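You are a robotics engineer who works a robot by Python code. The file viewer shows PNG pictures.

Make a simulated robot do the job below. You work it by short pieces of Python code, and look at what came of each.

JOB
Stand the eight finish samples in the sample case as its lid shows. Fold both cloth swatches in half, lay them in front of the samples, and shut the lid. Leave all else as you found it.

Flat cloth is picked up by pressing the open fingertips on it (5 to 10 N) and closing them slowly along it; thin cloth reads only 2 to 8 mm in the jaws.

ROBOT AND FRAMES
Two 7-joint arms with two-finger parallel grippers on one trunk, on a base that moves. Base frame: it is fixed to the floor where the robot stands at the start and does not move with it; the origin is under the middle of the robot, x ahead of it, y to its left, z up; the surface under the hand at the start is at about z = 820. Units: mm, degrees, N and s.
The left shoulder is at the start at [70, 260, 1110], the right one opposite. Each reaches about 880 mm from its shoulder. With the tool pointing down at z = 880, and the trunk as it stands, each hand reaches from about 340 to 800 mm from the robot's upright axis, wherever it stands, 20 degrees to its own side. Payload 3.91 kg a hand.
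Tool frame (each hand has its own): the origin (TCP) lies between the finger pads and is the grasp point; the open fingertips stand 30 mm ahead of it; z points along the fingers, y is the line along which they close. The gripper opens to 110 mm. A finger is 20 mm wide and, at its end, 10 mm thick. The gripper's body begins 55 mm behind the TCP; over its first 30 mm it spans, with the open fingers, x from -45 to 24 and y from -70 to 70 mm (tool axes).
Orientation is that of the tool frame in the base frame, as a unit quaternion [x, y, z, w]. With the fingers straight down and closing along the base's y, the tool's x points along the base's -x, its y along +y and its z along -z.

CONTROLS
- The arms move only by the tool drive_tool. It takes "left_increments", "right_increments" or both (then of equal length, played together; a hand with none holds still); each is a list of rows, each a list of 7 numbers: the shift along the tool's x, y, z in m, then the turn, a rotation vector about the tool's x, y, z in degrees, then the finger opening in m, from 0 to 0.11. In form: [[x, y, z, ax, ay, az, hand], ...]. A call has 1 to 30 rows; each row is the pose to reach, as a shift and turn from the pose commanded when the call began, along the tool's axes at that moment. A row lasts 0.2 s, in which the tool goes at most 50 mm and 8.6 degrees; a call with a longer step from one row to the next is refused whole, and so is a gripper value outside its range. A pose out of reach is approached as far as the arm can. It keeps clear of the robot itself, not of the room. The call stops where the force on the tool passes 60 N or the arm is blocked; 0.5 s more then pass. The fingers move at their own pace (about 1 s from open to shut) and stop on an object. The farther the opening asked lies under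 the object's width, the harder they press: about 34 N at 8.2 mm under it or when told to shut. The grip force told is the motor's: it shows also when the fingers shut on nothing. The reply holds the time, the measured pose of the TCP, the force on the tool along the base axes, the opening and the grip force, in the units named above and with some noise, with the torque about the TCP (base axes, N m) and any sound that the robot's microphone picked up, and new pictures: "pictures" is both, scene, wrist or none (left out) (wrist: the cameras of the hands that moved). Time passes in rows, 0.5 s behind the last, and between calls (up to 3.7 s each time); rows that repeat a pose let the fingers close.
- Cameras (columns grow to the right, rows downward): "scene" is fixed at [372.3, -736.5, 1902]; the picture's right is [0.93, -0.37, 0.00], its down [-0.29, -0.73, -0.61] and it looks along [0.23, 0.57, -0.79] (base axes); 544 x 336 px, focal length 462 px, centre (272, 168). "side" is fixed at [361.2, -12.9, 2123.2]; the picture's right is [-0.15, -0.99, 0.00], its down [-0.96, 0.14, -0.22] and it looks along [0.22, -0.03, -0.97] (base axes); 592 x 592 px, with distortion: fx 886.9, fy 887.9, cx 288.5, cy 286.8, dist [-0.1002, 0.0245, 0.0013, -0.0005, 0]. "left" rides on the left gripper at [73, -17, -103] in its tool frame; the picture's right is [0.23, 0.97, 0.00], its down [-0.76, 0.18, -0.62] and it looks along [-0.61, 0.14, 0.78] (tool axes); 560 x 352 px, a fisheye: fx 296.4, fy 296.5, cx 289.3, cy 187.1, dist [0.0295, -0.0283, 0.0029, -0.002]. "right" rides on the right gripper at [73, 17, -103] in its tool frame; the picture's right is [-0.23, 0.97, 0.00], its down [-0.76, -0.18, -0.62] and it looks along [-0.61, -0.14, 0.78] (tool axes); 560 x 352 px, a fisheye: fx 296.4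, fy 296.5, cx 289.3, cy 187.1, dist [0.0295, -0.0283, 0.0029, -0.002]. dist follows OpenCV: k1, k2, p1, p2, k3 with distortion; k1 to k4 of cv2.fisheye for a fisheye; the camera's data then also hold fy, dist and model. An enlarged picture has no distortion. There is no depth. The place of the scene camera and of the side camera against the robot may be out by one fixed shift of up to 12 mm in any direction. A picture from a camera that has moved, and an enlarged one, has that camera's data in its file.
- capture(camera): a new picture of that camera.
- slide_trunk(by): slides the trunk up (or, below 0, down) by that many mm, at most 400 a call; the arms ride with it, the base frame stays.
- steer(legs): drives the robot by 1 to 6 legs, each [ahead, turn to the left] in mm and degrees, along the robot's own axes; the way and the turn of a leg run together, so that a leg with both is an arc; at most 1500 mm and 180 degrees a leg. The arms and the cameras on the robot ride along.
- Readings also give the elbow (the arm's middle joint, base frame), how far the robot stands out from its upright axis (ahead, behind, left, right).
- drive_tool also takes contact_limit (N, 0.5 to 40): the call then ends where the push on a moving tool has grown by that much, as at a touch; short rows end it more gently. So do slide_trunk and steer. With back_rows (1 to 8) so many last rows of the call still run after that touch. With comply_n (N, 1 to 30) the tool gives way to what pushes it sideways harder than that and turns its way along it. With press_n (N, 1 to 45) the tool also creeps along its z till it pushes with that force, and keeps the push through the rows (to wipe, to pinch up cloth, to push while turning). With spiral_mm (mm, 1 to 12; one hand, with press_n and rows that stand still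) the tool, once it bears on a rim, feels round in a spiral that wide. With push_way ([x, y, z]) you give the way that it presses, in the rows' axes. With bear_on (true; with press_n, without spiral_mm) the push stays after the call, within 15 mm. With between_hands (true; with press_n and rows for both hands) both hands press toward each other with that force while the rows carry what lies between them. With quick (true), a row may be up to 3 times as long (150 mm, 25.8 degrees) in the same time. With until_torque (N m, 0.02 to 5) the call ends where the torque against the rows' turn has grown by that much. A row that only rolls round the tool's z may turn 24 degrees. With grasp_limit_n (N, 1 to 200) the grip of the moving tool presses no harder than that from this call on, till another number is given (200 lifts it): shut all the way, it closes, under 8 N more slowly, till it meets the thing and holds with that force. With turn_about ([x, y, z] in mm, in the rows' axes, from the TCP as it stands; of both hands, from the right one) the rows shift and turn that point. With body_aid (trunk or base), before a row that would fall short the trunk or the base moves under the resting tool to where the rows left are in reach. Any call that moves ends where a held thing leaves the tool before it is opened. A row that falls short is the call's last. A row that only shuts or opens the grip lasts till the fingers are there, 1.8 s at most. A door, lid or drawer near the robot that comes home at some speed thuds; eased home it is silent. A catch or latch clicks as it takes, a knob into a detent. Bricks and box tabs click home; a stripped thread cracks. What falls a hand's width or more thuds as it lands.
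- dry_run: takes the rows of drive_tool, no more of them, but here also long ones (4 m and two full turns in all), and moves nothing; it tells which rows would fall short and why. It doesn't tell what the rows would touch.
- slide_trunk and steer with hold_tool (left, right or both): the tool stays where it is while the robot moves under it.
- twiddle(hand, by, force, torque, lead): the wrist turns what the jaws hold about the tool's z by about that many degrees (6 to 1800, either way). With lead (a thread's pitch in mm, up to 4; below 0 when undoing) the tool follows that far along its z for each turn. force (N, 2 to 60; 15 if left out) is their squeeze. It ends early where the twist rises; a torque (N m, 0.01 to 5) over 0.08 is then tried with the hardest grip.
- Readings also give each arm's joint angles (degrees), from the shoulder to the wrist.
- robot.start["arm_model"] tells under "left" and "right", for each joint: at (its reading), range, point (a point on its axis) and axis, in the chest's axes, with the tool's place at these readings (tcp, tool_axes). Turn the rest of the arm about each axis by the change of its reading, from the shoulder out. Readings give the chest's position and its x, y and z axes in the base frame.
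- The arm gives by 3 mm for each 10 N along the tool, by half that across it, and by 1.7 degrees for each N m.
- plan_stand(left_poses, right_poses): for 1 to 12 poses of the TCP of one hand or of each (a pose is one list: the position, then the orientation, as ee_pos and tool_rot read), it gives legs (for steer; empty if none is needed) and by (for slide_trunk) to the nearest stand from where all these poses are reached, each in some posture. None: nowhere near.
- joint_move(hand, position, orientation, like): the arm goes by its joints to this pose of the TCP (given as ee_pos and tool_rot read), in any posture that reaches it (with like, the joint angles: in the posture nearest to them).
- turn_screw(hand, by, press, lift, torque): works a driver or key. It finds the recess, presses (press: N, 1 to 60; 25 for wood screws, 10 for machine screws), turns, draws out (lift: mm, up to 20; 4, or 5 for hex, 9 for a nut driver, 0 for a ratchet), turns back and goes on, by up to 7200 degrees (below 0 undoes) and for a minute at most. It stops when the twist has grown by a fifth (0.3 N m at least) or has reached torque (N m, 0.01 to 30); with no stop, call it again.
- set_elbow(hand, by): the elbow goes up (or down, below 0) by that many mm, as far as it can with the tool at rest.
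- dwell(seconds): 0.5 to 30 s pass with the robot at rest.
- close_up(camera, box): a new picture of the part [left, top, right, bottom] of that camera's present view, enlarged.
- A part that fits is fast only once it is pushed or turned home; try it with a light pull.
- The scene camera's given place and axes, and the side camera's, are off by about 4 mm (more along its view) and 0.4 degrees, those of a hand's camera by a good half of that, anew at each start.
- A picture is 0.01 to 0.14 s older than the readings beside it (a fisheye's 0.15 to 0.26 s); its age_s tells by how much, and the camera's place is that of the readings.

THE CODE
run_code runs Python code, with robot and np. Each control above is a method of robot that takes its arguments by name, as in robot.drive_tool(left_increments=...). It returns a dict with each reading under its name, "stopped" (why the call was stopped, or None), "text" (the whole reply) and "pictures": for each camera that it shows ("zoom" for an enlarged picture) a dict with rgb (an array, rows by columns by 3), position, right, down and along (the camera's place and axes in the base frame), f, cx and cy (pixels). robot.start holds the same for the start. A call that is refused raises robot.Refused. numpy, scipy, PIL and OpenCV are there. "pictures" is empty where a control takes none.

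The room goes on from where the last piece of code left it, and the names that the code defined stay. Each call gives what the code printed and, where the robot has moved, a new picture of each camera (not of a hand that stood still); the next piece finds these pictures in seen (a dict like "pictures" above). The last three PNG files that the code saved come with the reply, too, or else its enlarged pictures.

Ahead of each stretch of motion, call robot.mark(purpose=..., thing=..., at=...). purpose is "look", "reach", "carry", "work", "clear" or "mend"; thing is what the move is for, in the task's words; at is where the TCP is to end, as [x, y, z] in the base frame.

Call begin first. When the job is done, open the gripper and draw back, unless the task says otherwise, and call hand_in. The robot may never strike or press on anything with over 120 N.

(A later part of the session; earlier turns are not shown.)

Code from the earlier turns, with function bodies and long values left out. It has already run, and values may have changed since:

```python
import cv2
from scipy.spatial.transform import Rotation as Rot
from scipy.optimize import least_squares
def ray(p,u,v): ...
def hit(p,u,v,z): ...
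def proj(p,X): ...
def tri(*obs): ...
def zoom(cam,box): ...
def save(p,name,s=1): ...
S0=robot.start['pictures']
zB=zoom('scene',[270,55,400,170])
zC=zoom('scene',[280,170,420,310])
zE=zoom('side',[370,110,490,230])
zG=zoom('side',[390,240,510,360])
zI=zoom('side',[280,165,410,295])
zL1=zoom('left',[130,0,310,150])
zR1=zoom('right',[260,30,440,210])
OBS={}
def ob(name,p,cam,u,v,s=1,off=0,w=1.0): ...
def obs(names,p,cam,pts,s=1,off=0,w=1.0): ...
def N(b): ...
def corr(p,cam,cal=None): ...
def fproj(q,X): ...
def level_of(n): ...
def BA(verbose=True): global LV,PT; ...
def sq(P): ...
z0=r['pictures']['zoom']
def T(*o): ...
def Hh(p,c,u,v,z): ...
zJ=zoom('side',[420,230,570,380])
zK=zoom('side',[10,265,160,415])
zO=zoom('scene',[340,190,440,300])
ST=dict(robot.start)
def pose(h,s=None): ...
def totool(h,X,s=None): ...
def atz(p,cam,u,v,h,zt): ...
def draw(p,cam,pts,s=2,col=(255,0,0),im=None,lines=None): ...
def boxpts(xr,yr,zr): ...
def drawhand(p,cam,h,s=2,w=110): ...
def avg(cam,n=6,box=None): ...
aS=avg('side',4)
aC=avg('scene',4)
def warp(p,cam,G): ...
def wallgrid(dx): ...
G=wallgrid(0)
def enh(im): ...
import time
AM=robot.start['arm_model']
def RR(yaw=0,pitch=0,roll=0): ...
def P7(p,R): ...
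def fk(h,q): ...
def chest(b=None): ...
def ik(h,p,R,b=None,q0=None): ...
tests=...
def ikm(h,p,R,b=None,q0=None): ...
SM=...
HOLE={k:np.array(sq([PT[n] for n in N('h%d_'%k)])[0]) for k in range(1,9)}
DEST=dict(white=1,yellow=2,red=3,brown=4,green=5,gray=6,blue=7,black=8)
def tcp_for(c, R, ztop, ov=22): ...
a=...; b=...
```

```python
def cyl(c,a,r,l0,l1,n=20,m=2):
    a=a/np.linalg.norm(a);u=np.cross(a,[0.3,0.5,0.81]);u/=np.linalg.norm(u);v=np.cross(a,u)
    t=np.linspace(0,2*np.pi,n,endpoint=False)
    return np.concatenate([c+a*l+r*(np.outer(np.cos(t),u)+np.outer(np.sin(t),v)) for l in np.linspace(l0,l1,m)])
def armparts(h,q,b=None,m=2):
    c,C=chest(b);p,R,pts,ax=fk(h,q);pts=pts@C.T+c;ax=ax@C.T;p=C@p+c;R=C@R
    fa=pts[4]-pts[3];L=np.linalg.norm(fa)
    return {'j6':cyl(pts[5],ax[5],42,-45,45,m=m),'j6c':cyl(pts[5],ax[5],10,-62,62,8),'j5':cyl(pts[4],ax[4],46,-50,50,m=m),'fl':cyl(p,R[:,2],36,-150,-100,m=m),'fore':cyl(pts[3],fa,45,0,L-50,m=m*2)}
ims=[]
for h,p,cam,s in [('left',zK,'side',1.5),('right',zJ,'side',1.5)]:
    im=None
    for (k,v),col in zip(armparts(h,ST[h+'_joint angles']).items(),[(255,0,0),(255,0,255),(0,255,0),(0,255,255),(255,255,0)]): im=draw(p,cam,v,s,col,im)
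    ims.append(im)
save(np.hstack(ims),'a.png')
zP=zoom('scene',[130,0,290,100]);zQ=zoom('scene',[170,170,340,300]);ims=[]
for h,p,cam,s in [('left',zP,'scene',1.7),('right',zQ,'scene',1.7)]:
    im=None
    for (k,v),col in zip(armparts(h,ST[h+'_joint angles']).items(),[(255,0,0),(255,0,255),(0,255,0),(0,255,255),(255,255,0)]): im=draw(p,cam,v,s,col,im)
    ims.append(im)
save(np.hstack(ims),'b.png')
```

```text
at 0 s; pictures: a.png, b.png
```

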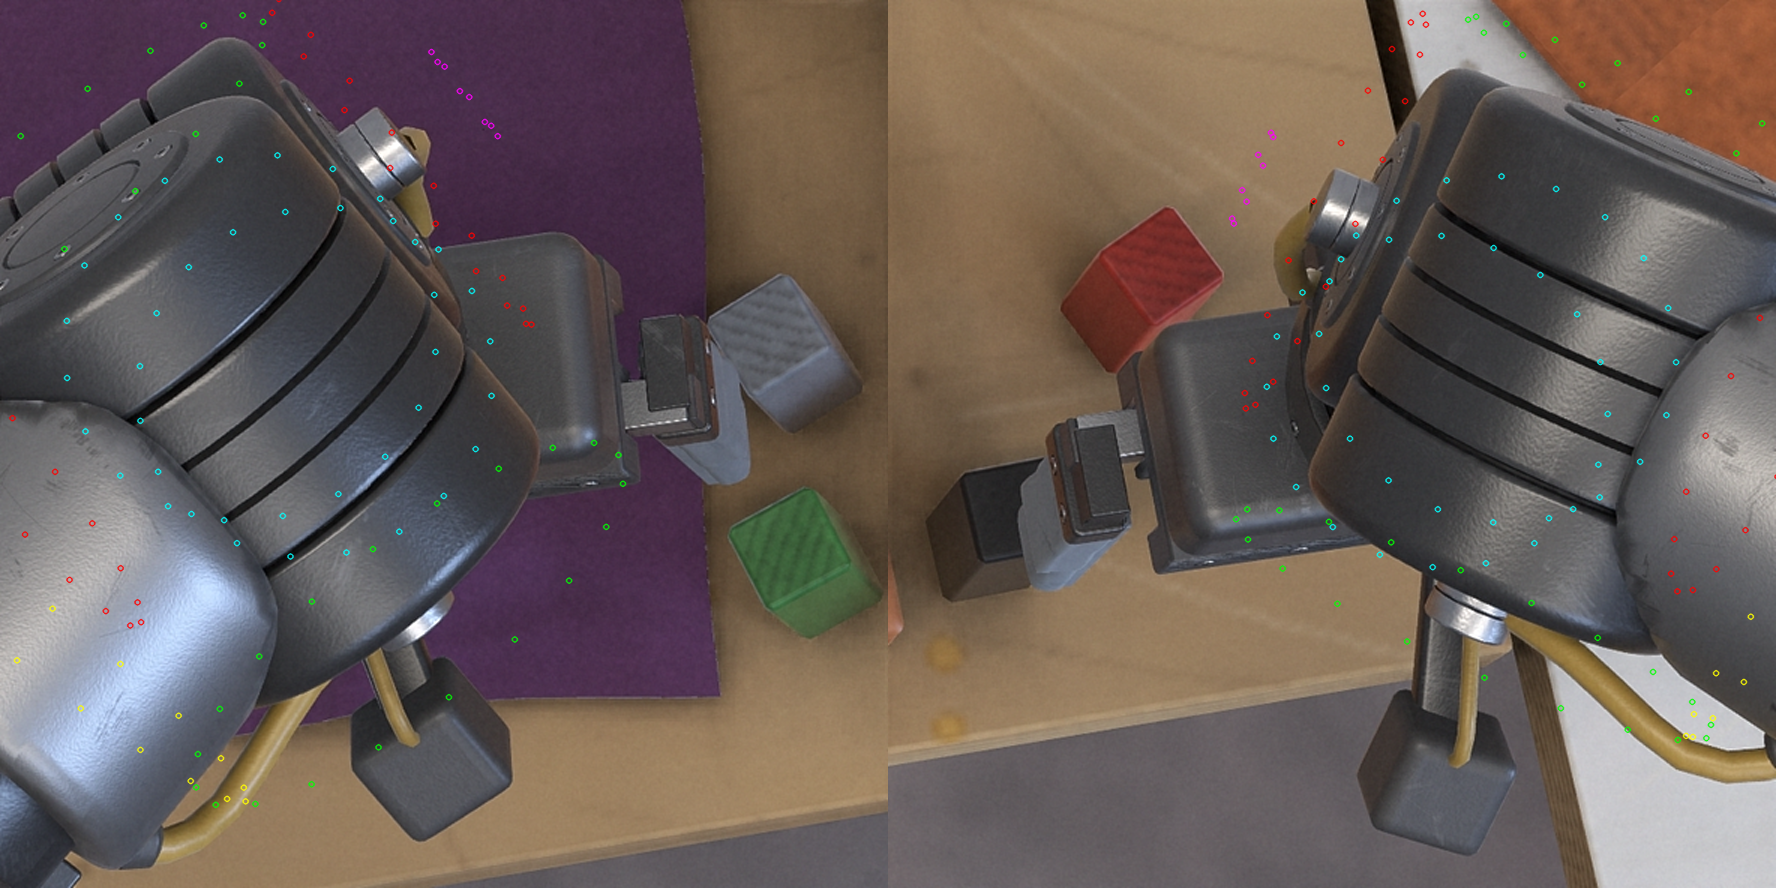

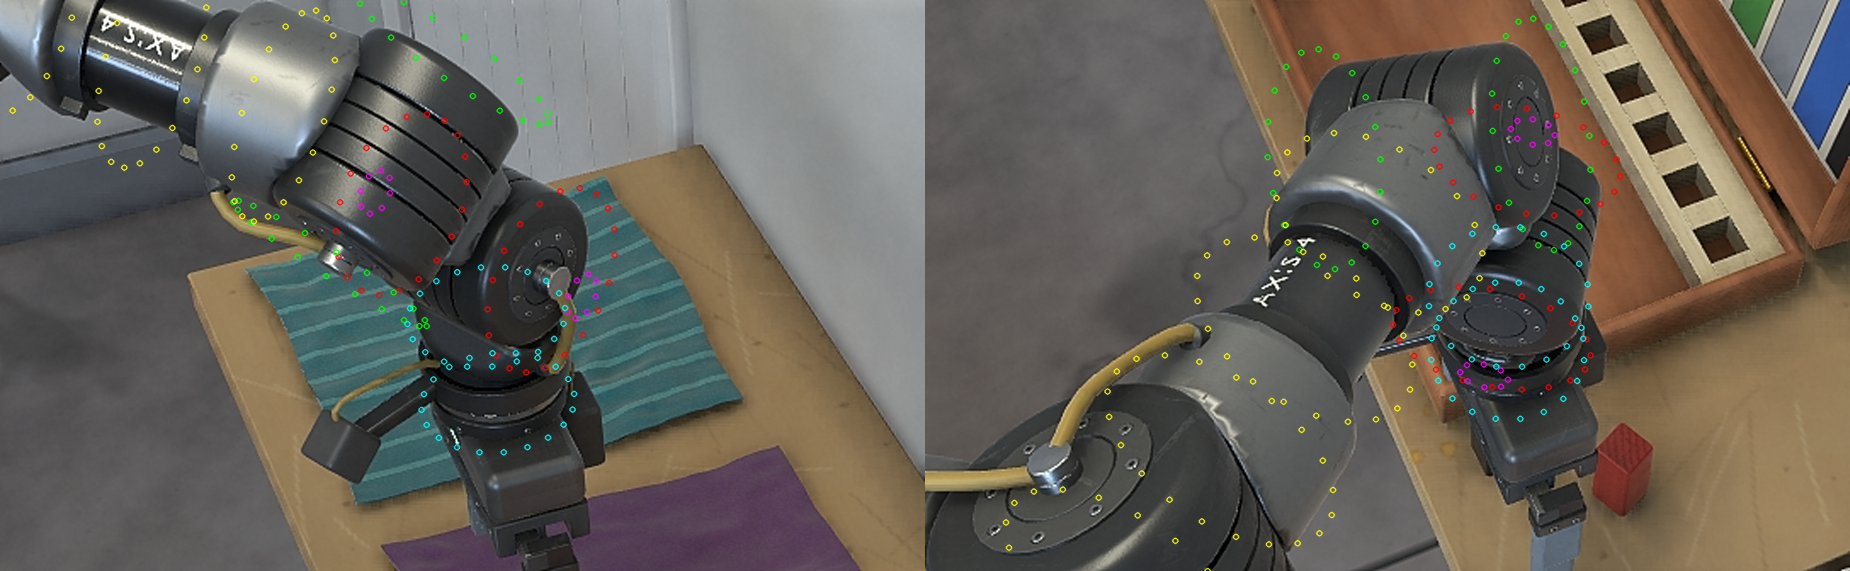

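```python
def upd(r):
    for k,v in r.items():
        if k not in('pictures','text'): ST[k]=v
    return r
def ypr(R):
    M=R@np.diag([-1.,1,-1]);a=Rot.from_matrix(M).as_euler('ZXY',degrees=True);return np.array([a[0],-a[2],a[1]])
OPEN={'left':110.,'right':110.}
def cur(h):
    p,R=pose(h);return np.concatenate([p,ypr(R),[OPEN[h]]])
def W(p,yaw,pitch=0,o=None,roll=0,r=40):
    return (np.array([*p,yaw,pitch,roll,np.nan if o is None else o],float),r)
def dense(start,wps):
    P=[np.array(start,float)];rad=[0]
    for w,r in wps:
        w=w.copy()
        if np.isnan(w[6]): w[6]=P[-1][6]
        P.append(w);rad.append(r)
    L=lambda a,b:max(np.linalg.norm(a[:3]-b[:3]),5*np.linalg.norm(a[3:6]-b[3:6]),1e-6)
    out=[P[0]]
    for i in range(1,len(P)-1):
        a=P[i]+(P[i-1]-P[i])*min(rad[i]/L(P[i],P[i-1]),0.5 if i>1 else 0.8);b=P[i]+(P[i+1]-P[i])*min(rad[i]/L(P[i],P[i+1]),0.5 if i<len(P)-2 else 0.8)
        out+=list(np.linspace(out[-1],a,20)[1:]);out+=[(1-t)**2*a+2*t*(1-t)*P[i]+t*t*b for t in np.linspace(0,1,20)[1:]]
    out+=list(np.linspace(out[-1],P[-1],20)[1:])
    return np.array(out)
def timed(D,v=40,w=7.5,n=None):
    Rs=Rot.from_matrix(np.array([RR(*d[3:6]) for d in D]))
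    ds=np.maximum(np.linalg.norm(np.diff(D[:,:3],axis=0),axis=1)/v,np.degrees((Rs[:-1].inv()*Rs[1:]).magnitude())/w)+1e-6
    s=np.concatenate([[0],np.cumsum(ds)]);S=s[-1]
    if n is None: n=int(np.ceil(S+1.5))
    k=np.arange(n);vel=np.minimum(1,np.minimum((k+1)/2.2,(n-k)/2.8));c=np.cumsum(vel)/vel.sum()*S
    return np.stack([np.interp(c,s,D[:,j]) for j in range(7)],1)
def torows(h,Q,ref=None):
    p,R=ref or pose(h)
    return [[*map(float,R.T@(q[:3]-p)/1000),*map(float,Rot.from_matrix(R.T@RR(*q[3:6])).as_rotvec(degrees=True)),float(np.clip(q[6]/1000,0,0.11))] for q in Q]
# ---- obstacles
CY=1.2;HINGE=np.array([783,-40,859.]);LIDA=100.7
def RZ(a): return Rot.from_euler('z',a,degrees=True).as_matrix()
PLACE={n:np.array([x,y,850.,a]) for n,(x,y,a) in SM.items()}
def obstacles():
    O={};C=RZ(CY)
    def add(n,Rm,o,xr,yr,zr): O[n]=(Rm,o+Rm@np.array([np.mean(xr),np.mean(yr),np.mean(zr)]),np.abs([xr[1]-xr[0],yr[1]-yr[0],zr[1]-zr[0]])/2)
    add('wall',RZ(1.15),np.array([885,0,0.]),(0,100),(-2000,2000),(0,2500));add('table',RZ(1.15),np.array([885,0,0.]),(-365,0),(-900,765),(780,821))
    add('caseF',C,HINGE,(-236,-227),(-179,179),(-38,-2));add('caseB',C,HINGE,(-10,-2),(-179,179),(-38,-2))
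    add('caseL',C,HINGE,(-236,-2),(171,179),(-38,-2));add('caseR',C,HINGE,(-236,-2),(-179,-171),(-38,-2));add('floor',C,HINGE,(-236,-2),(-179,179),(-38,-29));add('rack',C,HINGE,(-66,-10),(-171,171),(-29,-7))
    Lr=C@Rot.from_euler('y',LIDA,degrees=True).as_matrix()
    add('lidF',Lr,HINGE,(-236,-227),(-179,179),(0,39));add('lidB',Lr,HINGE,(-10,-2),(-179,179),(0,39));add('lidL',Lr,HINGE,(-236,-2),(171,179),(0,39));add('lidR',Lr,HINGE,(-236,-2),(-179,-171),(0,39));add('lidT',Lr,HINGE,(-236,-2),(-179,179),(30,39));add('handle',Lr,HINGE,(-265,-236),(-48,48),(14,24))
    for n,p in PLACE.items(): add(n,RZ(p[3]),p[:3],(-11,11),(-11,11),(-28,28))
    return O
def surf(xr,yr,zr,d=6):
    g=[np.linspace(a,b,max(2,int(abs(b-a)/d)+1)) for a,b in(xr,yr,zr)];G=np.stack(np.meshgrid(*g,indexing='ij'),-1)
    m=np.zeros(G.shape[:3],bool);m[0]=m[-1]=True;m[:,0]=m[:,-1]=True;m[:,:,0]=m[:,:,-1]=True
    return G[m]
def handpts(h,o):
    s=-1 if h=='left' else 1;w=o/2
    cam=S0[h];p0,R0=pose(h,robot.start);A=R0.T@np.stack([cam['right'],cam['down'],cam['along']],1)
    return {'tip':np.vstack([surf((-10,10),(k*w,k*(w+10)),(3,30),4) for k in(1,-1)]),'finger':np.vstack([surf((-11,11),(k*w,k*(w+16)),(-55,3),5) for k in(1,-1)]),
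     'body':np.vstack([surf((-23,23),(-56,56),(-98,-55)),surf((-45,-23),(-18,18),(-98,-55))]),'cam':np.vstack([surf((-13,13),(-13,13),(-24,2))@A.T+[73,17*s,-103],surf((30,80),(0,18*s),(-135,-110),10)])}
def armparts(h,q,b=None,m=6):
    c,C=chest(b);p,R,pts,ax=fk(h,q);pts=pts@C.T+c;ax=ax@C.T;p=C@p+c;R=C@R
    fa=pts[4]-pts[3];L=np.linalg.norm(fa)
    return {'j6':np.vstack([cyl(pts[5],ax[5],35,-36,36,m=m),cyl(pts[5],ax[5],10,-50,50,8)]),'j5':cyl(pts[4],ax[4],39,-42,42,m=m),'fl':cyl(p,R[:,2],33,-160,-98,m=m),'fore':cyl(pts[3],fa,45,0,L-40,m=m*2)}
def sdf(X,o):
    d=np.abs((X-o[1])@o[0])-o[2];return np.linalg.norm(np.maximum(d,0),axis=1)+np.minimum(d.max(1),0)
def check(h,Q,b=None,skip=(),held=None,thr=15,q0=None,arm=True):
    O=obstacles();res={};q=q0;mm=[]
    for i,d in enumerate(Q):
        R=RR(*d[3:6]);parts={k:v@R.T+d[:3] for k,v in handpts(h,max(d[6],22 if held is not None else 0)).items()}
        if held is not None: parts['held']=held@R.T+d[:3]
        if arm:
            q,m,j=ikm(h,d[:3],R,b,q);mm.append((m,j,i));parts.update(armparts(h,q,b))
        for k,X in parts.items():
            for n,o in O.items():
                if n in skip: continue
                s=sdf(X,o).min()
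                if s<thr and s<res.get((k,n),(99,))[0]: res[(k,n)]=(round(float(s),1),i)
    print(h,'rows',len(Q),'joint margin',min(mm) if mm else None,'near:',res);return q
def plan(h,wps,v=40,w=7.5,n=None,start=None): return timed(dense(cur(h) if start is None else start,wps),v,w,n)
def show(r,hs=('left','right')):
    print('t',r.get('clock'),'stopped:',r['stopped'])
    for h in hs:
        if h+'_ee_pos' in r: print(' ',h,r[h+'_ee_pos'],ypr(pose(h,r)[1]).round(1),'F',r[h+'_force'],'w',r[h+'_grip_width'],'gf',r[h+'_finger_force'],'q',r[h+'_joint angles'])
    ex=[l for l in r['text'].split('\n') if not l.startswith(('left_','right_','clock','trunk','robot x','stands','chest'))]
    if ex: print(' ',ex)
def run(left=None,right=None,**kw):
    Qs={h:np.array(Q) for h,Q in(('left',left),('right',right)) if Q is not None}
    n=max(len(Q) for Q in Qs.values());assert n<=30,n
    a={h+'_increments':torows(h,np.vstack([Q]+[Q[-1:]]*(n-len(Q)))) for h,Q in Qs.items()}
    r=upd(robot.drive_tool(**a,**kw))
    for h,Q in Qs.items(): OPEN[h]=Q[-1][6]
    show(r,list(Qs));return r
def dry(left=None,right=None):
    print(robot.dry_run(**{h+'_increments':torows(h,Q) for h,Q in(('left',left),('right',right)) if Q is not None})['text'])
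ZTOP=877.5
R=RR(2,12);g=tcp_for(SM['black'][:2],R,ZTOP,21);print(g)
Q=plan('right',[W(g+[0,-6,58],2,12,34,r=25),W(g+[0,0,32],2,12,32)],v=30)
print(Q.round(1));q=check('right',Q);dry(right=Q)
check('right',[W(g,2,12,32)[0]],q0=q)
gh=tcp_for(HOLE[8],RR(1.2,12),886,21);check('right',[W(gh,1.2,12,30)[0],W(gh+[0,0,40],1.2,12,30)[0]],q0=q)
```

```text
[ 568.74429927 -252.04512027  885.84442802]
[[ 5.560e+02 -2.989e+02  9.556e+02  1.000e-01  2.100e+00 -2.000e-01
   9.580e+01]
 [ 5.619e+02 -2.801e+02  9.502e+02  1.000e+00  6.600e+00 -1.000e-01
   6.730e+01]
 [ 5.673e+02 -2.614e+02  9.396e+02  1.800e+00  1.090e+01 -0.000e+00
   4.060e+01]
 [ 5.687e+02 -2.539e+02  9.256e+02  2.000e+00  1.200e+01 -0.000e+00
   3.270e+01]
 [ 5.687e+02 -2.520e+02  9.178e+02  2.000e+00  1.200e+01  0.000e+00
   3.200e+01]]
right rows 5 joint margin (13, 7, 3) near: {('tip', 'black'): (9.8, 4)}
every row is in reach
right rows 1 joint margin (13, 7, 0) near: {('tip', 'caseF'): (4.7, 0), ('tip', 'caseR'): (2.4, 0), ('tip', 'black'): (5.0, 0), ('finger', 'black'): (6.3, 0)}
right rows 2 joint margin (17, 3, 1) near: {('tip', 'caseR'): (5.9, 0), ('tip', 'rack'): (10.9, 0)}
at 0 s; pictures: scene, side
```

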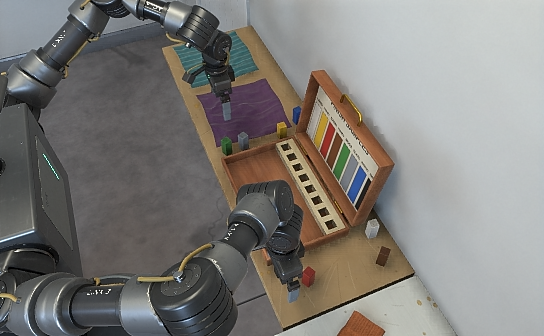

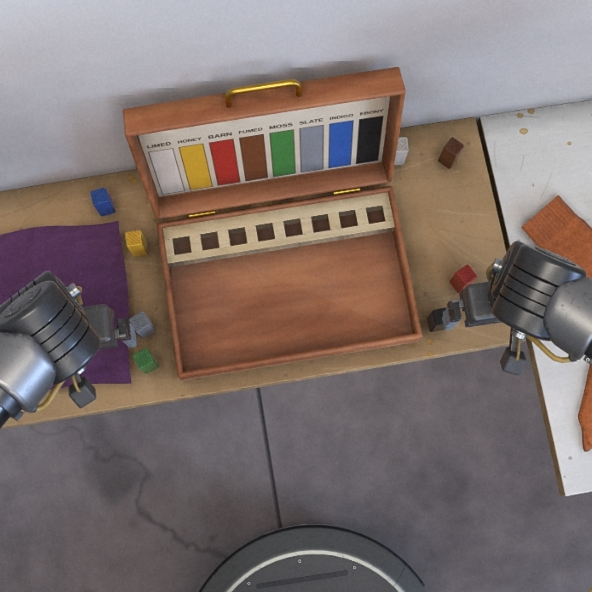

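```python
np.set_printoptions(suppress=True,linewidth=150)
robot.mark(purpose='reach',thing='ebony finish sample',at=[float(v) for v in g])
Q=plan('right',[W(g+[0,-6,58],2,12,34,r=25),W(g+[0,0,32],2,12,31)],v=25)
r=run(right=Q)
zb=zoom('right',[200,30,400,230]);save(zb,'a.png',2)
zs=zoom('side',[390,240,510,360])
```

```text
t 1.5 stopped: None
  right [569.1, -252.2, 917.6] [ 1.8 11.8 -0.1] F [-0.7, -0.7, 0.1] w 31.8 gf 0.0 q [116.4, 31.5, -120.2, 103.8, -65.0, 6.9, 158.6]
  ["right joints allow a turn about the tool's z of: [10.0, -330.0]"]
at 2 s; pictures: scene, right, side, a.png
```

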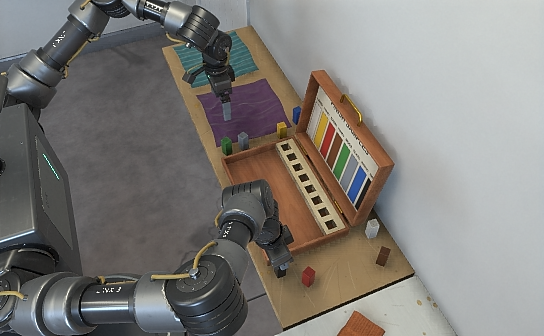

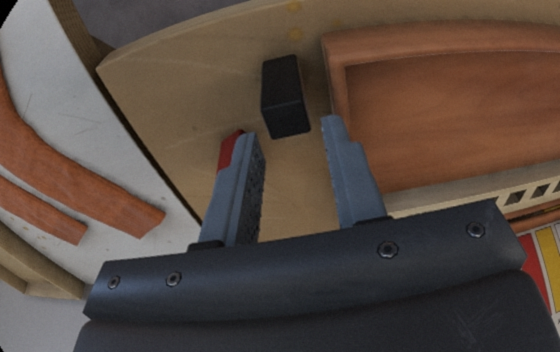

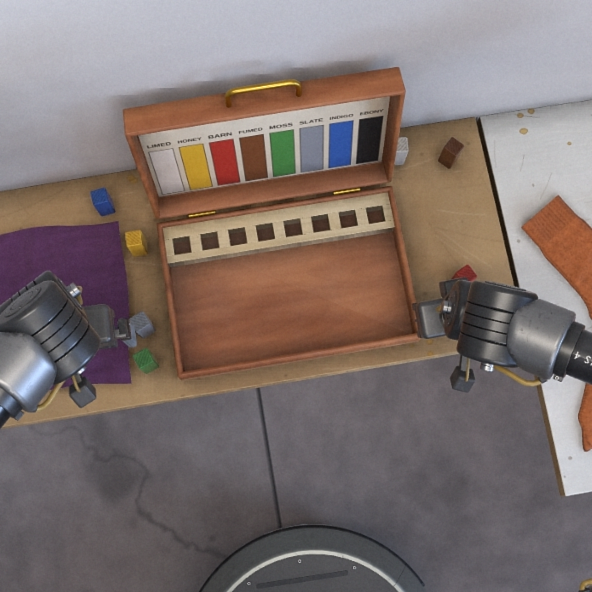

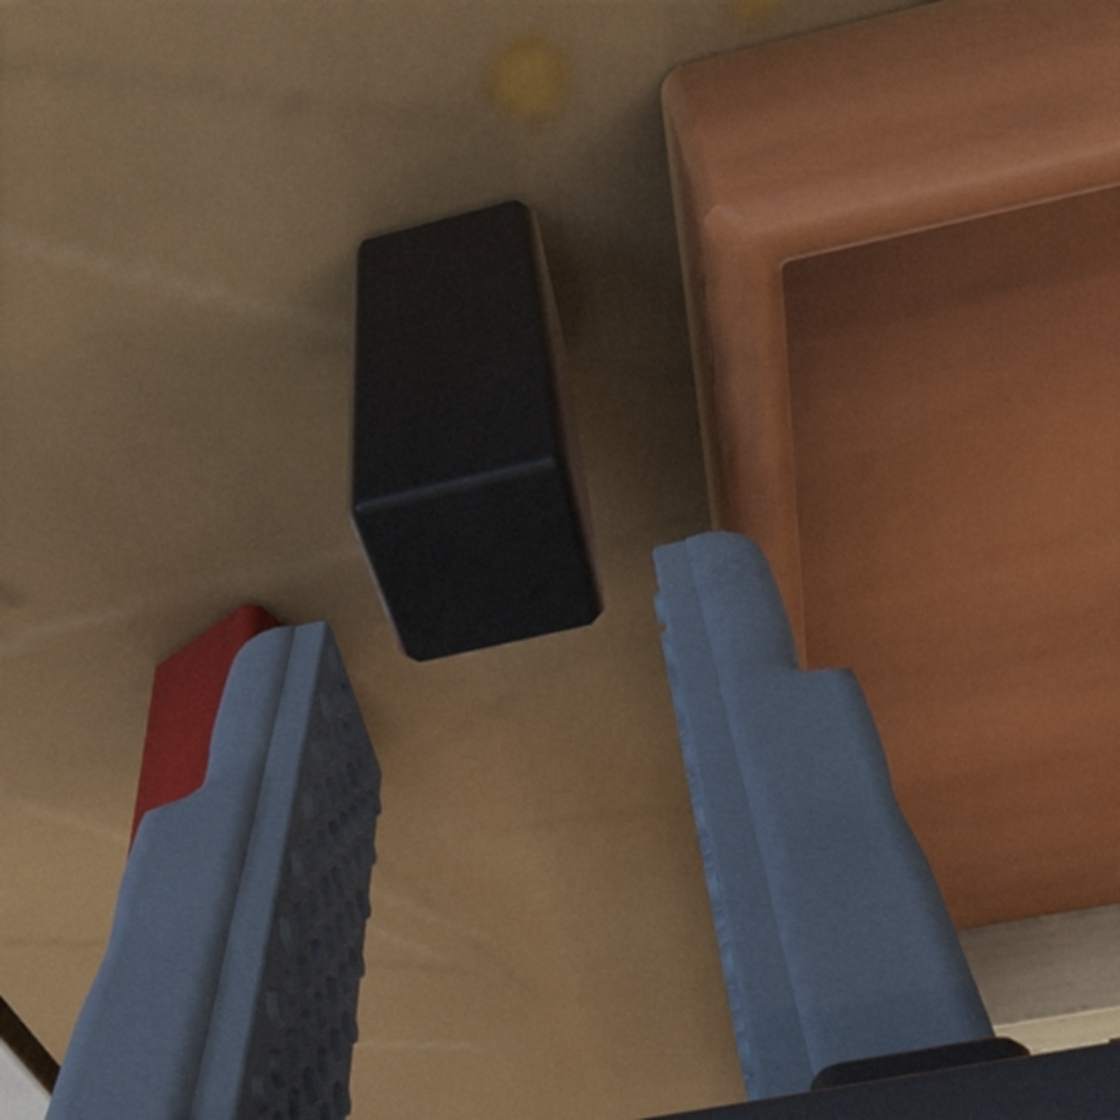

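```python
def ontool(p,h,u,v,zt=None,yt=None,s=None):
    P,R=pose(h,s);o,d=ray(corr(p,h),u,v);o=R.T@(o-P);d=R.T@d
    t=(zt-o[2])/d[2] if zt is not None else (yt-o[1])/d[1]
    return (o+t*d).round(1)
print([ontool(zb,'right',u/2,v/2,30) for u,v in[(652,551),(326,621),(382,775)]])
print('start',[ontool(zR1,'right',u/2,v/2,30,s=robot.start) for u,v in[(772,528),(770,715)]],[ontool(zL1,'left',u/2,v/2,30,s=robot.start) for u,v in[(446,830),(448,1005)]])
obs(N('black'),zb,'right',[(606,620),(409,664),(350,510),(556,458)],2)
ob('s2',zb,'right',530,78,2)
ob('cNR',zb,'right',783,262,2);ob('cNR',zG,'side',720,458,1,592);ob('cNR',zR1,'right',888,330,2)
# drop the doubtful scene points
OBS['blue2']=[o for o in OBS['blue2'] if o[1]!='scene']
def BA2(n=2):
    for i in range(n): BA(i==n-1)
t=time.time();BA2();print(time.time()-t)
print([ontool(zb,'right',u/2,v/2,30) for u,v in[(652,551),(326,621),(382,775)]])
def report(names=SM):
    for b in names: print(b,sq([PT[n] for n in N(b)]))
    print({k:sq([PT[n] for n in N('h%d_'%k)])[0].tolist() for k in range(1,9)})
report()
print('bottom',Hh(zb,'right',358/2,240/2,820),Hh(zb,'right',524/2,198/2,820),Hh(zb,'right',358/2,240/2,823),Hh(zb,'right',524/2,198/2,823))
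```

```text
[array([ 6.4, 18.1, 30. ]), array([  6.4, -16. ,  30. ]), array([-13.4, -15.6,  30. ])]
start [array([ 6.9, 58. , 30. ]), array([-12.6,  58. ,  30. ])] [array([  7.9, -57.3,  30. ]), array([-11.3, -57.2,  30. ])]
cost 45.19878806906672 shift [ 2.1 10.6  1.8] {'rack': np.float64(852.7), 'table': np.float64(822.0), 'top': np.float64(878.5)}
side [ 5.45 12.    0.46 -0.02 -0.07 -0.14]
scene [-0.28 11.96  3.88  0.21 -0.24  0.34]
left [-0.62 -1.51  1.17  0.14  0.15 -0.09]
right [ 0.03  1.06 -0.55 -0.05 -0.09  0.08]
big: [('green2', 'scene', array([-1.5,  0.4])), ('red1', 'scene', array([ 0. , -1.6])), ('yellow1', 'scene', array([-0.6,  2.3])), ('yellow2', 'scene', array([0.8, 1.7])), ('white1', 'scene', array([0.4, 1.5]))]
18.21349334716797
[array([ 6.1, 18.2, 30. ]), array([  6.1, -15.9,  30. ]), array([-13.7, -15.5,  30. ])]
green (array([574.7, 177.9]), np.float64(22.3), array([22.8, 22. , 22.7, 22.2]))
gray (array([628. , 177.1]), np.float64(24.9), array([22. , 21.8, 22. , 22.4]))
yellow (array([752.4, 172.9]), np.float64(0.3), array([23.9, 22.7, 23.7, 22.9]))
blue (array([824.3, 217. ]), np.float64(7.9), array([23.5, 21.2, 23.6, 21.4]))
black (array([ 573.3, -252. ]), np.float64(2.4), array([22.8, 22. , 22.7, 22.5]))
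red (array([ 628.6, -299.5]), np.float64(26.5), array([21.9, 22.3, 22. , 22.2]))
brown (array([ 826.2, -318.3]), np.float64(44.9), array([22.2, 22.1, 22.5, 22.2]))
white (array([ 840.1, -238. ]), np.float64(-5.1), array([22.8, 22.3, 23. , 22.3]))
{1: [738.1, 106.3], 2: [739.1, 64.4], 3: [740.1, 22.5], 4: [740.9, -19.3], 5: [741.8, -61.3], 6: [742.7, -103.1], 7: [743.4, -144.9], 8: [744.5, -187.0]}
bottom [ 563.1 -264.   820. ] [ 562.4 -242.   820. ] [ 561.7 -263.5  823. ] [ 561.  -241.9  823. ]
at 2 s; pictures: none, as the robot has not moved
```

```python
ZTOP=878.
g=tcp_for((572.5,-252.9),RR(2.3,12),ZTOP,21)
robot.mark(purpose='reach',thing='ebony finish sample',at=[float(v) for v in g])
def grip_rows(Q,o=13,n=1):
    e=Q[-1].copy();e[6]=o;return np.vstack([Q]+[e]*n)
Q=plan('right',[W(g,2.3,12,31)],v=12)
r=run(right=grip_rows(np.vstack([Q,Q[-1:]])))
zc=zoom('right',[200,30,400,230]);save(zc,'a.png',2)
```

```text
t 3.3 stopped: None
  right [568.4, -252.4, 886.9] [ 2.5 12.3 -0.2] F [-0.6, -1.0, 1.1] w 22.8 gf 33.6 q [113.5, 31.4, -122.2, 104.3, -62.0, 3.1, 158.6]
  ["right joints allow a turn about the tool's z of: [10.0, -330.0]"]
at 3 s; pictures: scene, right, side, a.png
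```

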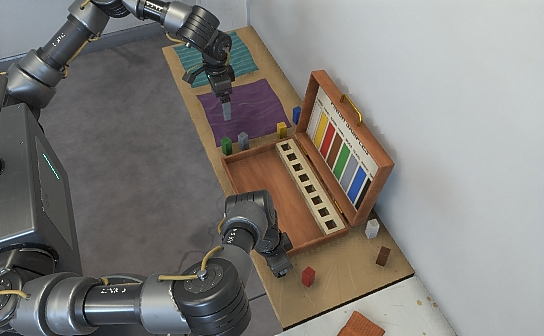

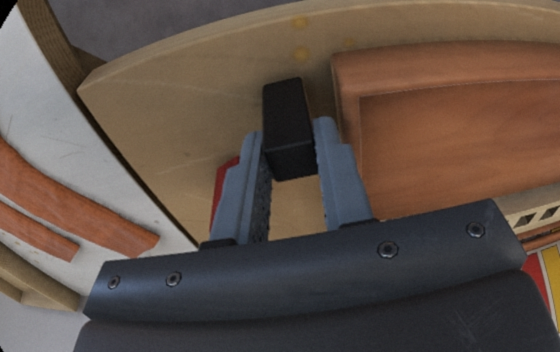

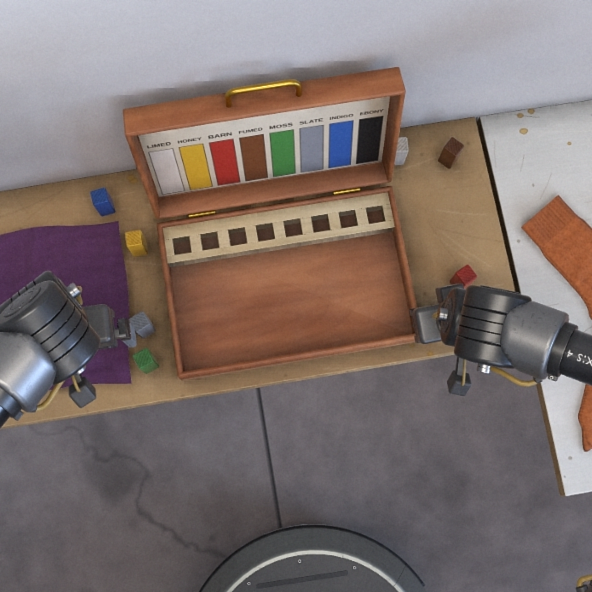

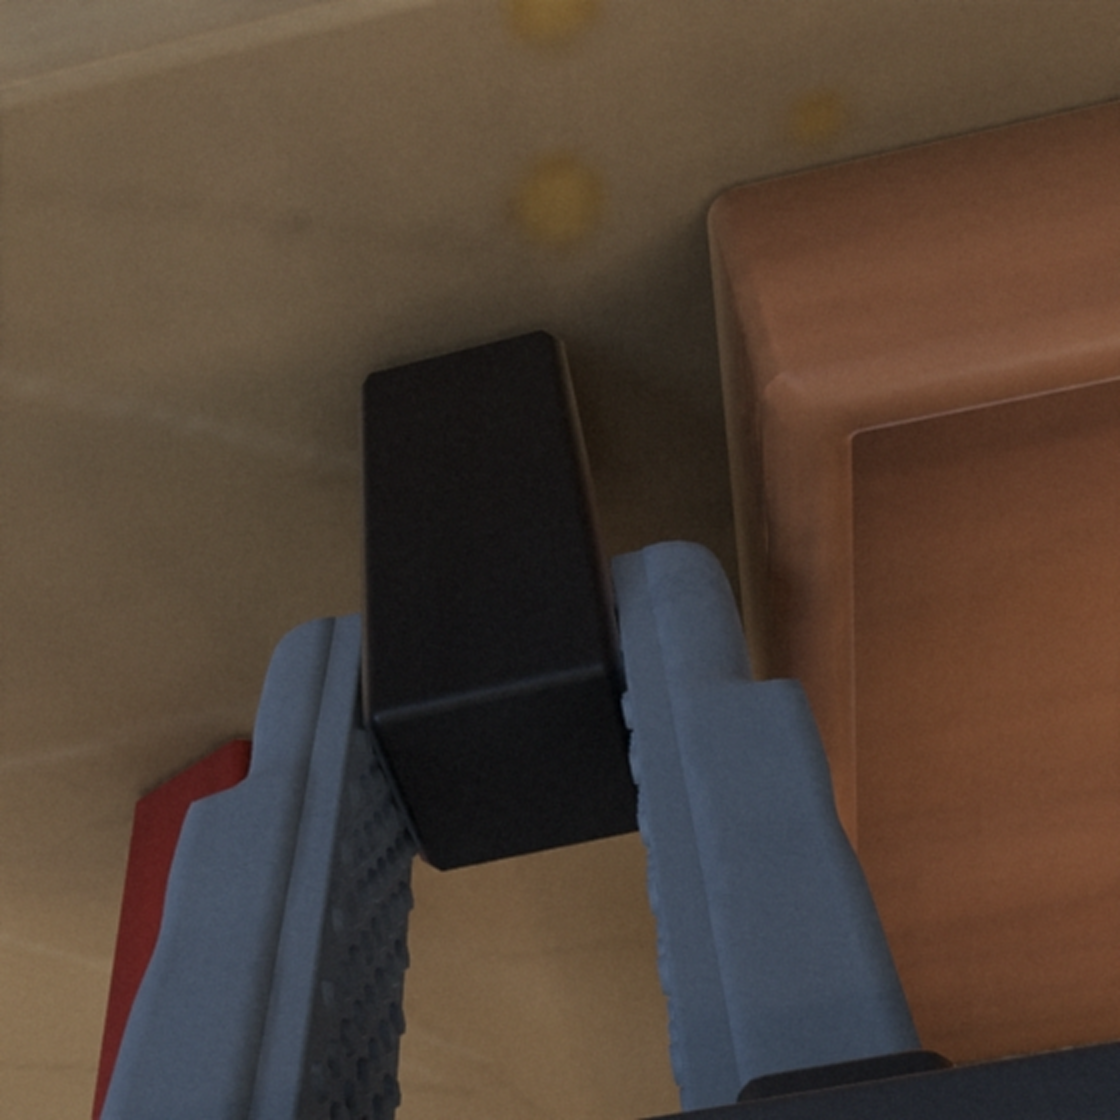

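```python
print('top',[Hh(zc,'right',u/2,v/2,878.5) for u,v in[(368,720),(608,664),(432,874)]],'bot',[Hh(zc,'right',u/2,v/2,821) for u,v in[(362,376),(553,328)]])
HELD={}
def sethold(h,n,c,yaw):
    P,R=pose(h);HELD[h]=dict(n=n,b=R.T@(np.array([c[0],c[1],821.])-P),A=R.T@RZ(yaw))
    PLACE.pop(n,None);print('bottom in tool',HELD[h]['b'].round(1))
def heldpts(h): return surf((-11.3,11.3),(-11.3,11.3),(0,57),7)@HELD[h]['A'].T+HELD[h]['b']
def tcp_bot(h,c,z,R): return np.array([c[0],c[1],z])-R@HELD[h]['b']
sethold('right','black',(573.2,-251.7),2.4)
HOLE={k:np.array(sq([PT[n] for n in N('h%d_'%k)])[0]) for k in range(1,9)}
R=RR(1.3,12.2);hv=tcp_bot('right',HOLE[8],861,R);p=pose('right')[0]
Q=plan('right',[W(p+[0,0,68],2,12.2,13,r=22),W(hv+[0,0,28],1.3,12.2,r=20),W(hv,1.3,12.2)],v=36)
check('right',Q,held=heldpts('right'));dry(right=Q)
robot.mark(purpose='carry',thing='ebony finish sample',at=[float(v) for v in tcp_bot('right',HOLE[8],830,R)])
r=run(right=Q)
zd=zoom('right',[200,30,400,230]);save(zd,'a.png',2)
```

```text
top [array([ 563.4, -262.2,  878.5]), array([ 561.6, -240.2,  878.5]), array([ 585.7, -261.2,  878.5])] bot [array([ 563.6, -263.6,  821. ]), array([ 562.4, -241.1,  821. ])]
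bottom in tool [ 9.3  0.7 65.4]
right rows 9 joint margin (13, 7, 0) near: {('held', 'caseR'): (14.1, 8), ('held', 'rack'): (9.0, 8)}
every row is in reach
t 5.7 stopped: None
  right [739.9, -189.2, 926.9] [ 1.2 12.2  0.2] F [-0.5, -0.8, 0.0] w 22.8 gf 33.5 q [105.8, 1.6, -131.5, 39.4, -63.3, 33.7, 133.6]
  ["right joints allow a turn about the tool's z of: [60.0, -320.0]"]
at 6 s; pictures: scene, right, side, a.png
```

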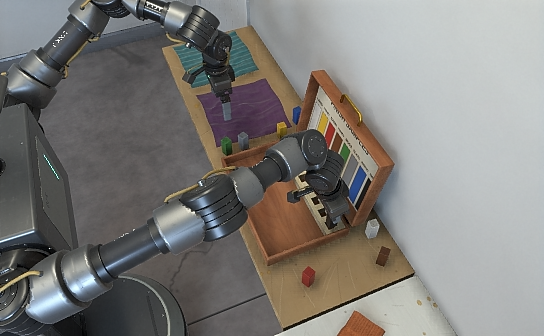

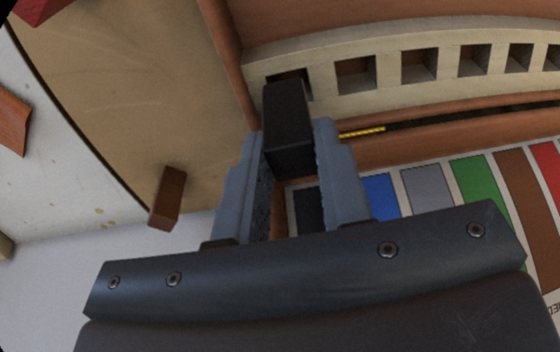

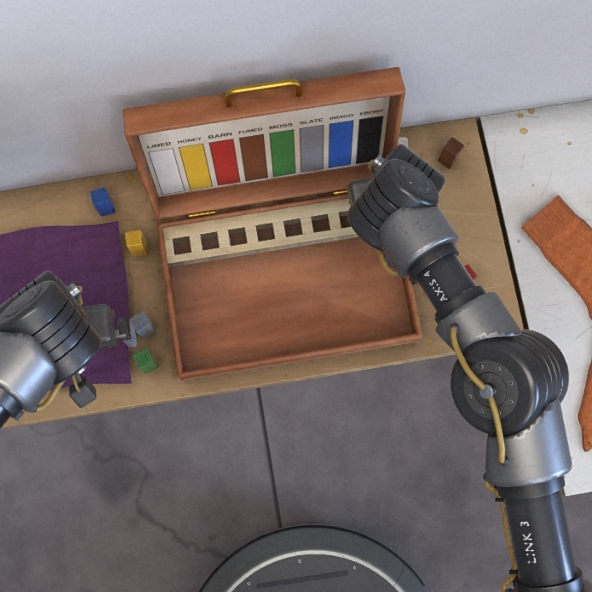

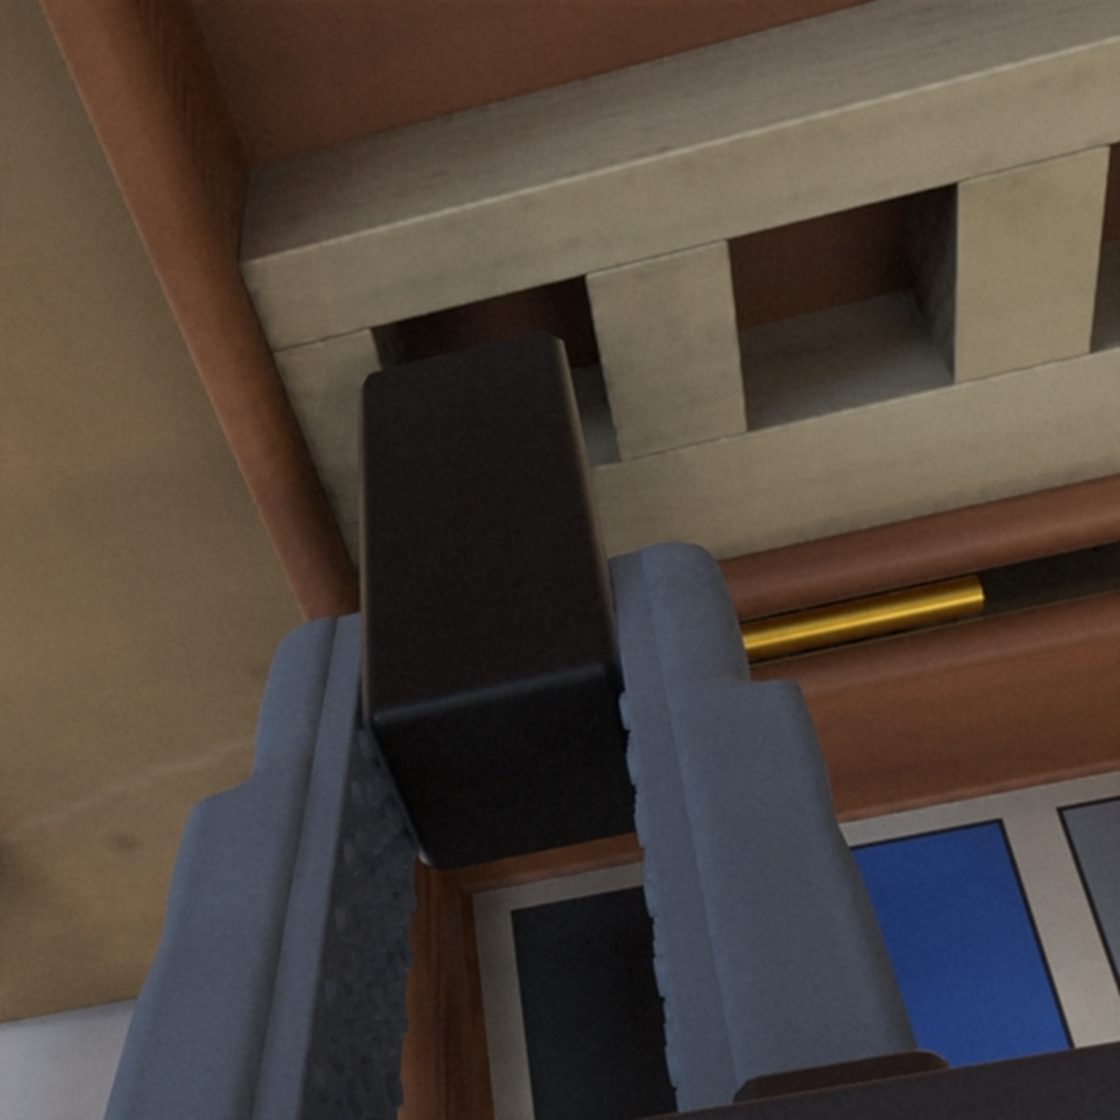

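```python
pts={'h8_2':(371,328),'h8_3':(584,274),'h8_0':(620,461),'h7_2':(727,239),'h7_3':(958,183),'h7_0':(953,383),'h7_1':(747,431),'h6_2':(1110,144),'h6_1':(1090,353)}
for n,(u,v) in pts.items(): print(n,Hh(zd,'right',u/2,v/2,852.7),PT[n].round(1)); ob(n,zd,'right',u,v,2)
obs(['s2','cNR'],zc,'right',[(557,198),(851,433)],2)
BA2();report()
for n,(u,v) in pts.items(): print(n,Hh(zd,'right',u/2,v/2,LV['rack']),PT[n].round(1))
P,R=pose('right');b=P+R@HELD['right']['b'];print('bottom',b,[Hh(zd,'right',u/2,v/2,b[2]) for u,v in[(362,378),(560,334)]])
print('floor under rack front',Hh(zd,'right',243/2,262/2,LV['rack']),[Hh(zd,'right',250/2,168/2,z) for z in(826,830,834)])
```

```text
h8_2 [ 733.6 -198.5  852.7] [ 732.3 -199.8  852.7]
h8_3 [ 733.  -172.8  852.7] [ 731.3 -174.5  852.7]
h8_0 [ 758.8 -172.3  852.7] [ 756.8 -174.1  852.7]
h7_2 [ 732.7 -156.2  852.7] [ 731.2 -157.7  852.7]
h7_3 [ 732.3 -130.4  852.7] [ 730.5 -132.3  852.7]
h7_0 [ 757.6 -130.   852.7] [ 755.6 -132.   852.8]
h7_1 [ 758.3 -155.8  852.7] [ 756.4 -157.5  852.8]
h6_2 [ 731.8 -114.   852.7] [ 730.4 -115.9  852.8]
h6_1 [ 757.5 -113.4  852.7] [ 755.6 -115.6  852.7]
cost 51.945304581285 shift [0.  7.  9.7] {'rack': np.float64(852.6), 'table': np.float64(820.9), 'top': np.float64(878.3)}
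side [ 2.61  9.4  10.17  0.02 -0.21 -0.24]
scene [-2.58  6.71 11.93  0.23 -0.22  0.2 ]
left [ 1.7  -1.07 -0.31  0.1   0.2  -0.2 ]
right [-1.79  1.27 -0.87 -0.15 -0.1   0.03]
big: [('green2', 'scene', array([-1.5,  0.5])), ('red1', 'scene', array([ 0.1, -1.5])), ('yellow1', 'scene', array([-0.5,  2.4])), ('yellow2', 'scene', array([0.9, 1.8])), ('white1', 'scene', array([0.4, 1.6]))]
green (array([574.4, 179.8]), np.float64(22.4), array([23. , 22.2, 22.9, 22.4]))
gray (array([628.1, 179.1]), np.float64(25.0), array([22.2, 22. , 22.2, 22.6]))
yellow (array([753.6, 175.2]), np.float64(0.4), array([24.1, 22.9, 23.9, 23.1]))
blue (array([826.1, 219.8]), np.float64(8.0), array([23.7, 21.4, 23.8, 21.6]))
black (array([ 573.5, -253.8]), np.float64(2.3), array([23. , 22.1, 23. , 22.6]))
red (array([ 629.5, -301.4]), np.float64(26.6), array([22.1, 22.5, 22.2, 22.4]))
brown (array([ 828.9, -319.9]), np.float64(-45.0), array([22.4, 22.3, 22.6, 22.3]))
white (array([ 842.8, -238.8]), np.float64(-5.1), array([23.2, 22.5, 23.3, 22.5]))
{1: [739.2, 107.9], 2: [740.3, 65.7], 3: [741.3, 23.5], 4: [742.2, -18.7], 5: [743.2, -61.0], 6: [744.2, -103.1], 7: [745.0, -145.2], 8: [746.1, -187.6]}
h8_2 [ 733.7 -200.5  852.6] [ 733.8 -200.6  852.6]
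h8_3 [ 733.  -174.8  852.6] [ 732.9 -175.   852.6]
h8_0 [ 758.9 -174.2  852.6] [ 758.6 -174.5  852.6]
h7_2 [ 732.7 -158.1  852.6] [ 732.7 -158.2  852.6]
h7_3 [ 732.3 -132.2  852.6] [ 732.  -132.5  852.6]
h7_0 [ 757.7 -131.8  852.6] [ 757.3 -132.1  852.7]
h7_1 [ 758.4 -157.7  852.6] [ 758.2 -157.9  852.7]
h6_2 [ 731.7 -115.8  852.6] [ 731.8 -115.9  852.7]
h6_1 [ 757.5 -115.2  852.6] [ 757.2 -115.5  852.6]
bottom [ 744.58167447 -188.18256798  860.99562415] [array([ 734.9, -201.9,  861. ]), array([ 734.9, -178.6,  861. ])]
floor under rack front [ 722.6 -212.5  852.6] [array([ 723.7, -213.6,  826. ]), array([ 722.1, -212.8,  830. ]), array([ 720.4, -212. ,  834. ])]
at 6 s; pictures: none, as the robot has not moved
```

```python
HOLE={k:np.array(sq([PT[n] for n in N('h%d_'%k)])[0]) for k in range(1,9)}
P,R=pose('right');HELD['right']['b']=R.T@(np.array([746.2,-190.2,861])-P);print(HELD['right']['b'])
a=cur('right')
def insert(h,k,yaw=None,dxy=(0,0),zend=827.5,lim=6):
    a=cur(h)
    if yaw is not None: a[3]=yaw
    R=RR(*a[3:6]);z0=(pose(h)[0]+pose(h)[1]@HELD[h]['b'])[2];Q=[]
    for z in [z0-2,min(z0-4,855)]+list(np.linspace(850,zend,5)):
        q=a.copy();q[:3]=tcp_bot(h,HOLE[k]+dxy,z,R);Q.append(q)
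    r=run(**{h:np.array(Q)},contact_limit=lim)
    P,R=pose(h);print('bottom at',(P+R@HELD[h]['b']).round(1),'hole',HOLE[k]);return r
r=insert('right',8)
ze=zoom('right',[200,30,400,230]);save(ze,'a.png',1.5)
```

```text
[ 7.761711   -1.38258922 65.73693246]
t 7.6 stopped: None
  right [739.8, -186.4, 895.6] [ 1.2 12.5  0.2] F [0.7, -2.2, 4.4] w 22.8 gf 33.4 q [102.9, 2.2, -129.7, 40.2, -61.8, 29.7, 134.4]
  ["right joints allow a turn about the tool's z of: [60.0, -320.0]"]
bottom at [ 746.5 -187.4  829.7] hole [ 746.1 -187.6]
at 8 s; pictures: scene, right, side, a.png
```

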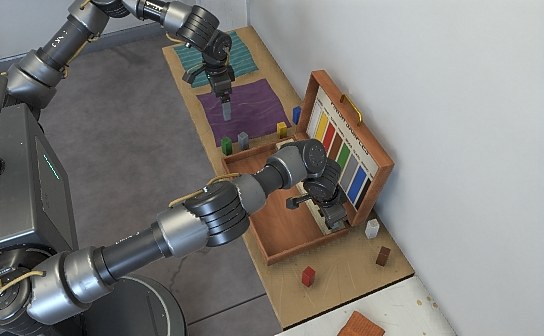

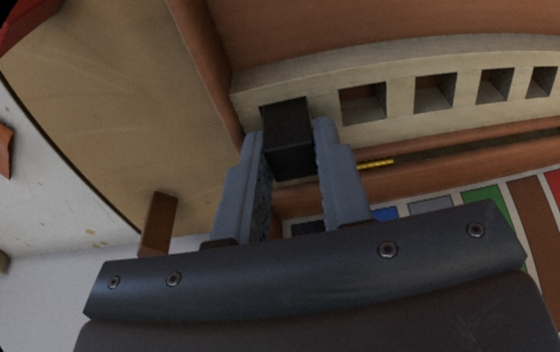

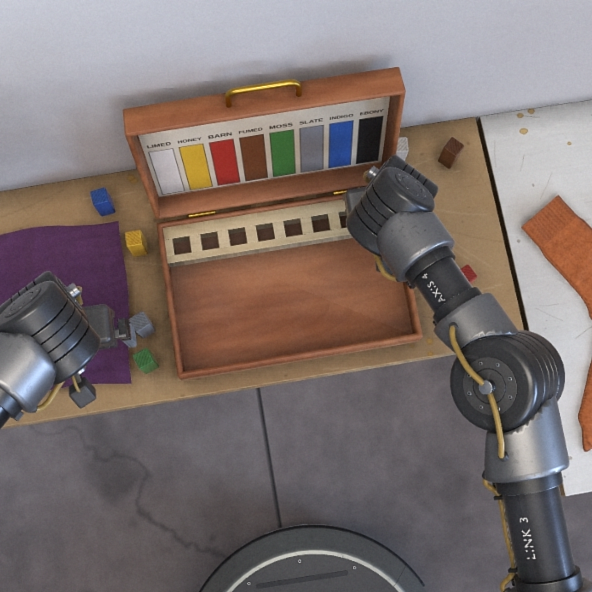

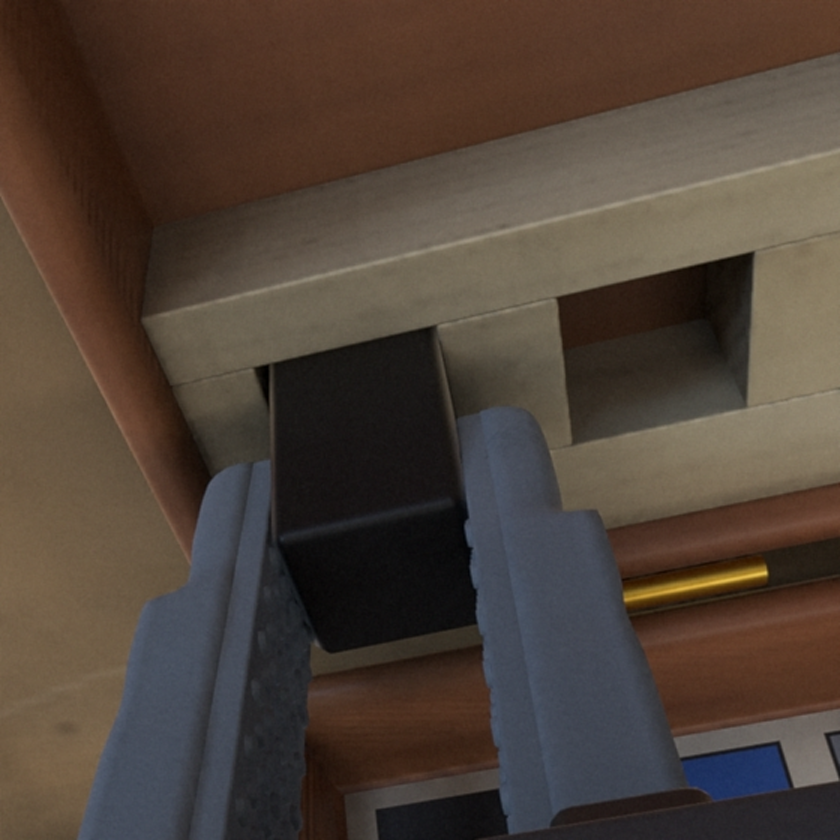

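```python
def placed(h,k):
    PLACE[HELD[h]['n']]=np.array([*HOLE[k],858.,CY]);HELD.pop(h)
def open_rows(h,o=31):
    a=cur(h);a[6]=o;return a
placed('right',8)
for n in PLACE:
    if n!='black': c,a,_=sq([PT[m] for m in N(n)]);PLACE[n][:2]=c;SM[n]=(c[0],c[1],SM[n][2])
a=open_rows('right',31);p=a[:3]
Q=np.vstack([a,plan('right',[W(p+[-4,0,52],1.2,12.5,31,r=22),W((690,-250,950),40,33,32,r=60),W((660,-300,935),79,55,32)],start=a)])
q=check('right',Q);dry(right=Q)
B=(150,0,0)
print(Hh(zE,'side',518,35,821),Hh(zE,'side',160,89,821),'lid corner',T((z0,'side',523,318),(zC,'scene',553/2,272/2)),T((z0,'side',535,107),(zB,'scene',893/2,637/2)),T((zI,'side',1102-592,96),(zC,'scene',545/2,279/2)))
print(T((zE,'side',112,356),(zO,'scene',313/2,225/2)))
```

```text
right rows 16 joint margin (19, 5, 1) near: {('tip', 'caseR'): (7.1, 0), ('tip', 'rack'): (12.0, 0), ('tip', 'black'): (3.0, 0), ('finger', 'black'): (6.3, 0)}
every row is in reach
[ 894.8 -377.6  821. ] [ 892.8 -258.6  821. ] lid corner (array([ 789.8, -221.1,  866.6]), [0.4, 0.4]) (array([ 868.3, -217.5, 1088.5]), [0.3, 0.3]) (array([ 786.2, -219.3,  857.9]), [0.5, 0.5])
(array([ 790.6, -220.6,  863.9]), [0.4, 0.4])
at 8 s; pictures: scene, side
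```

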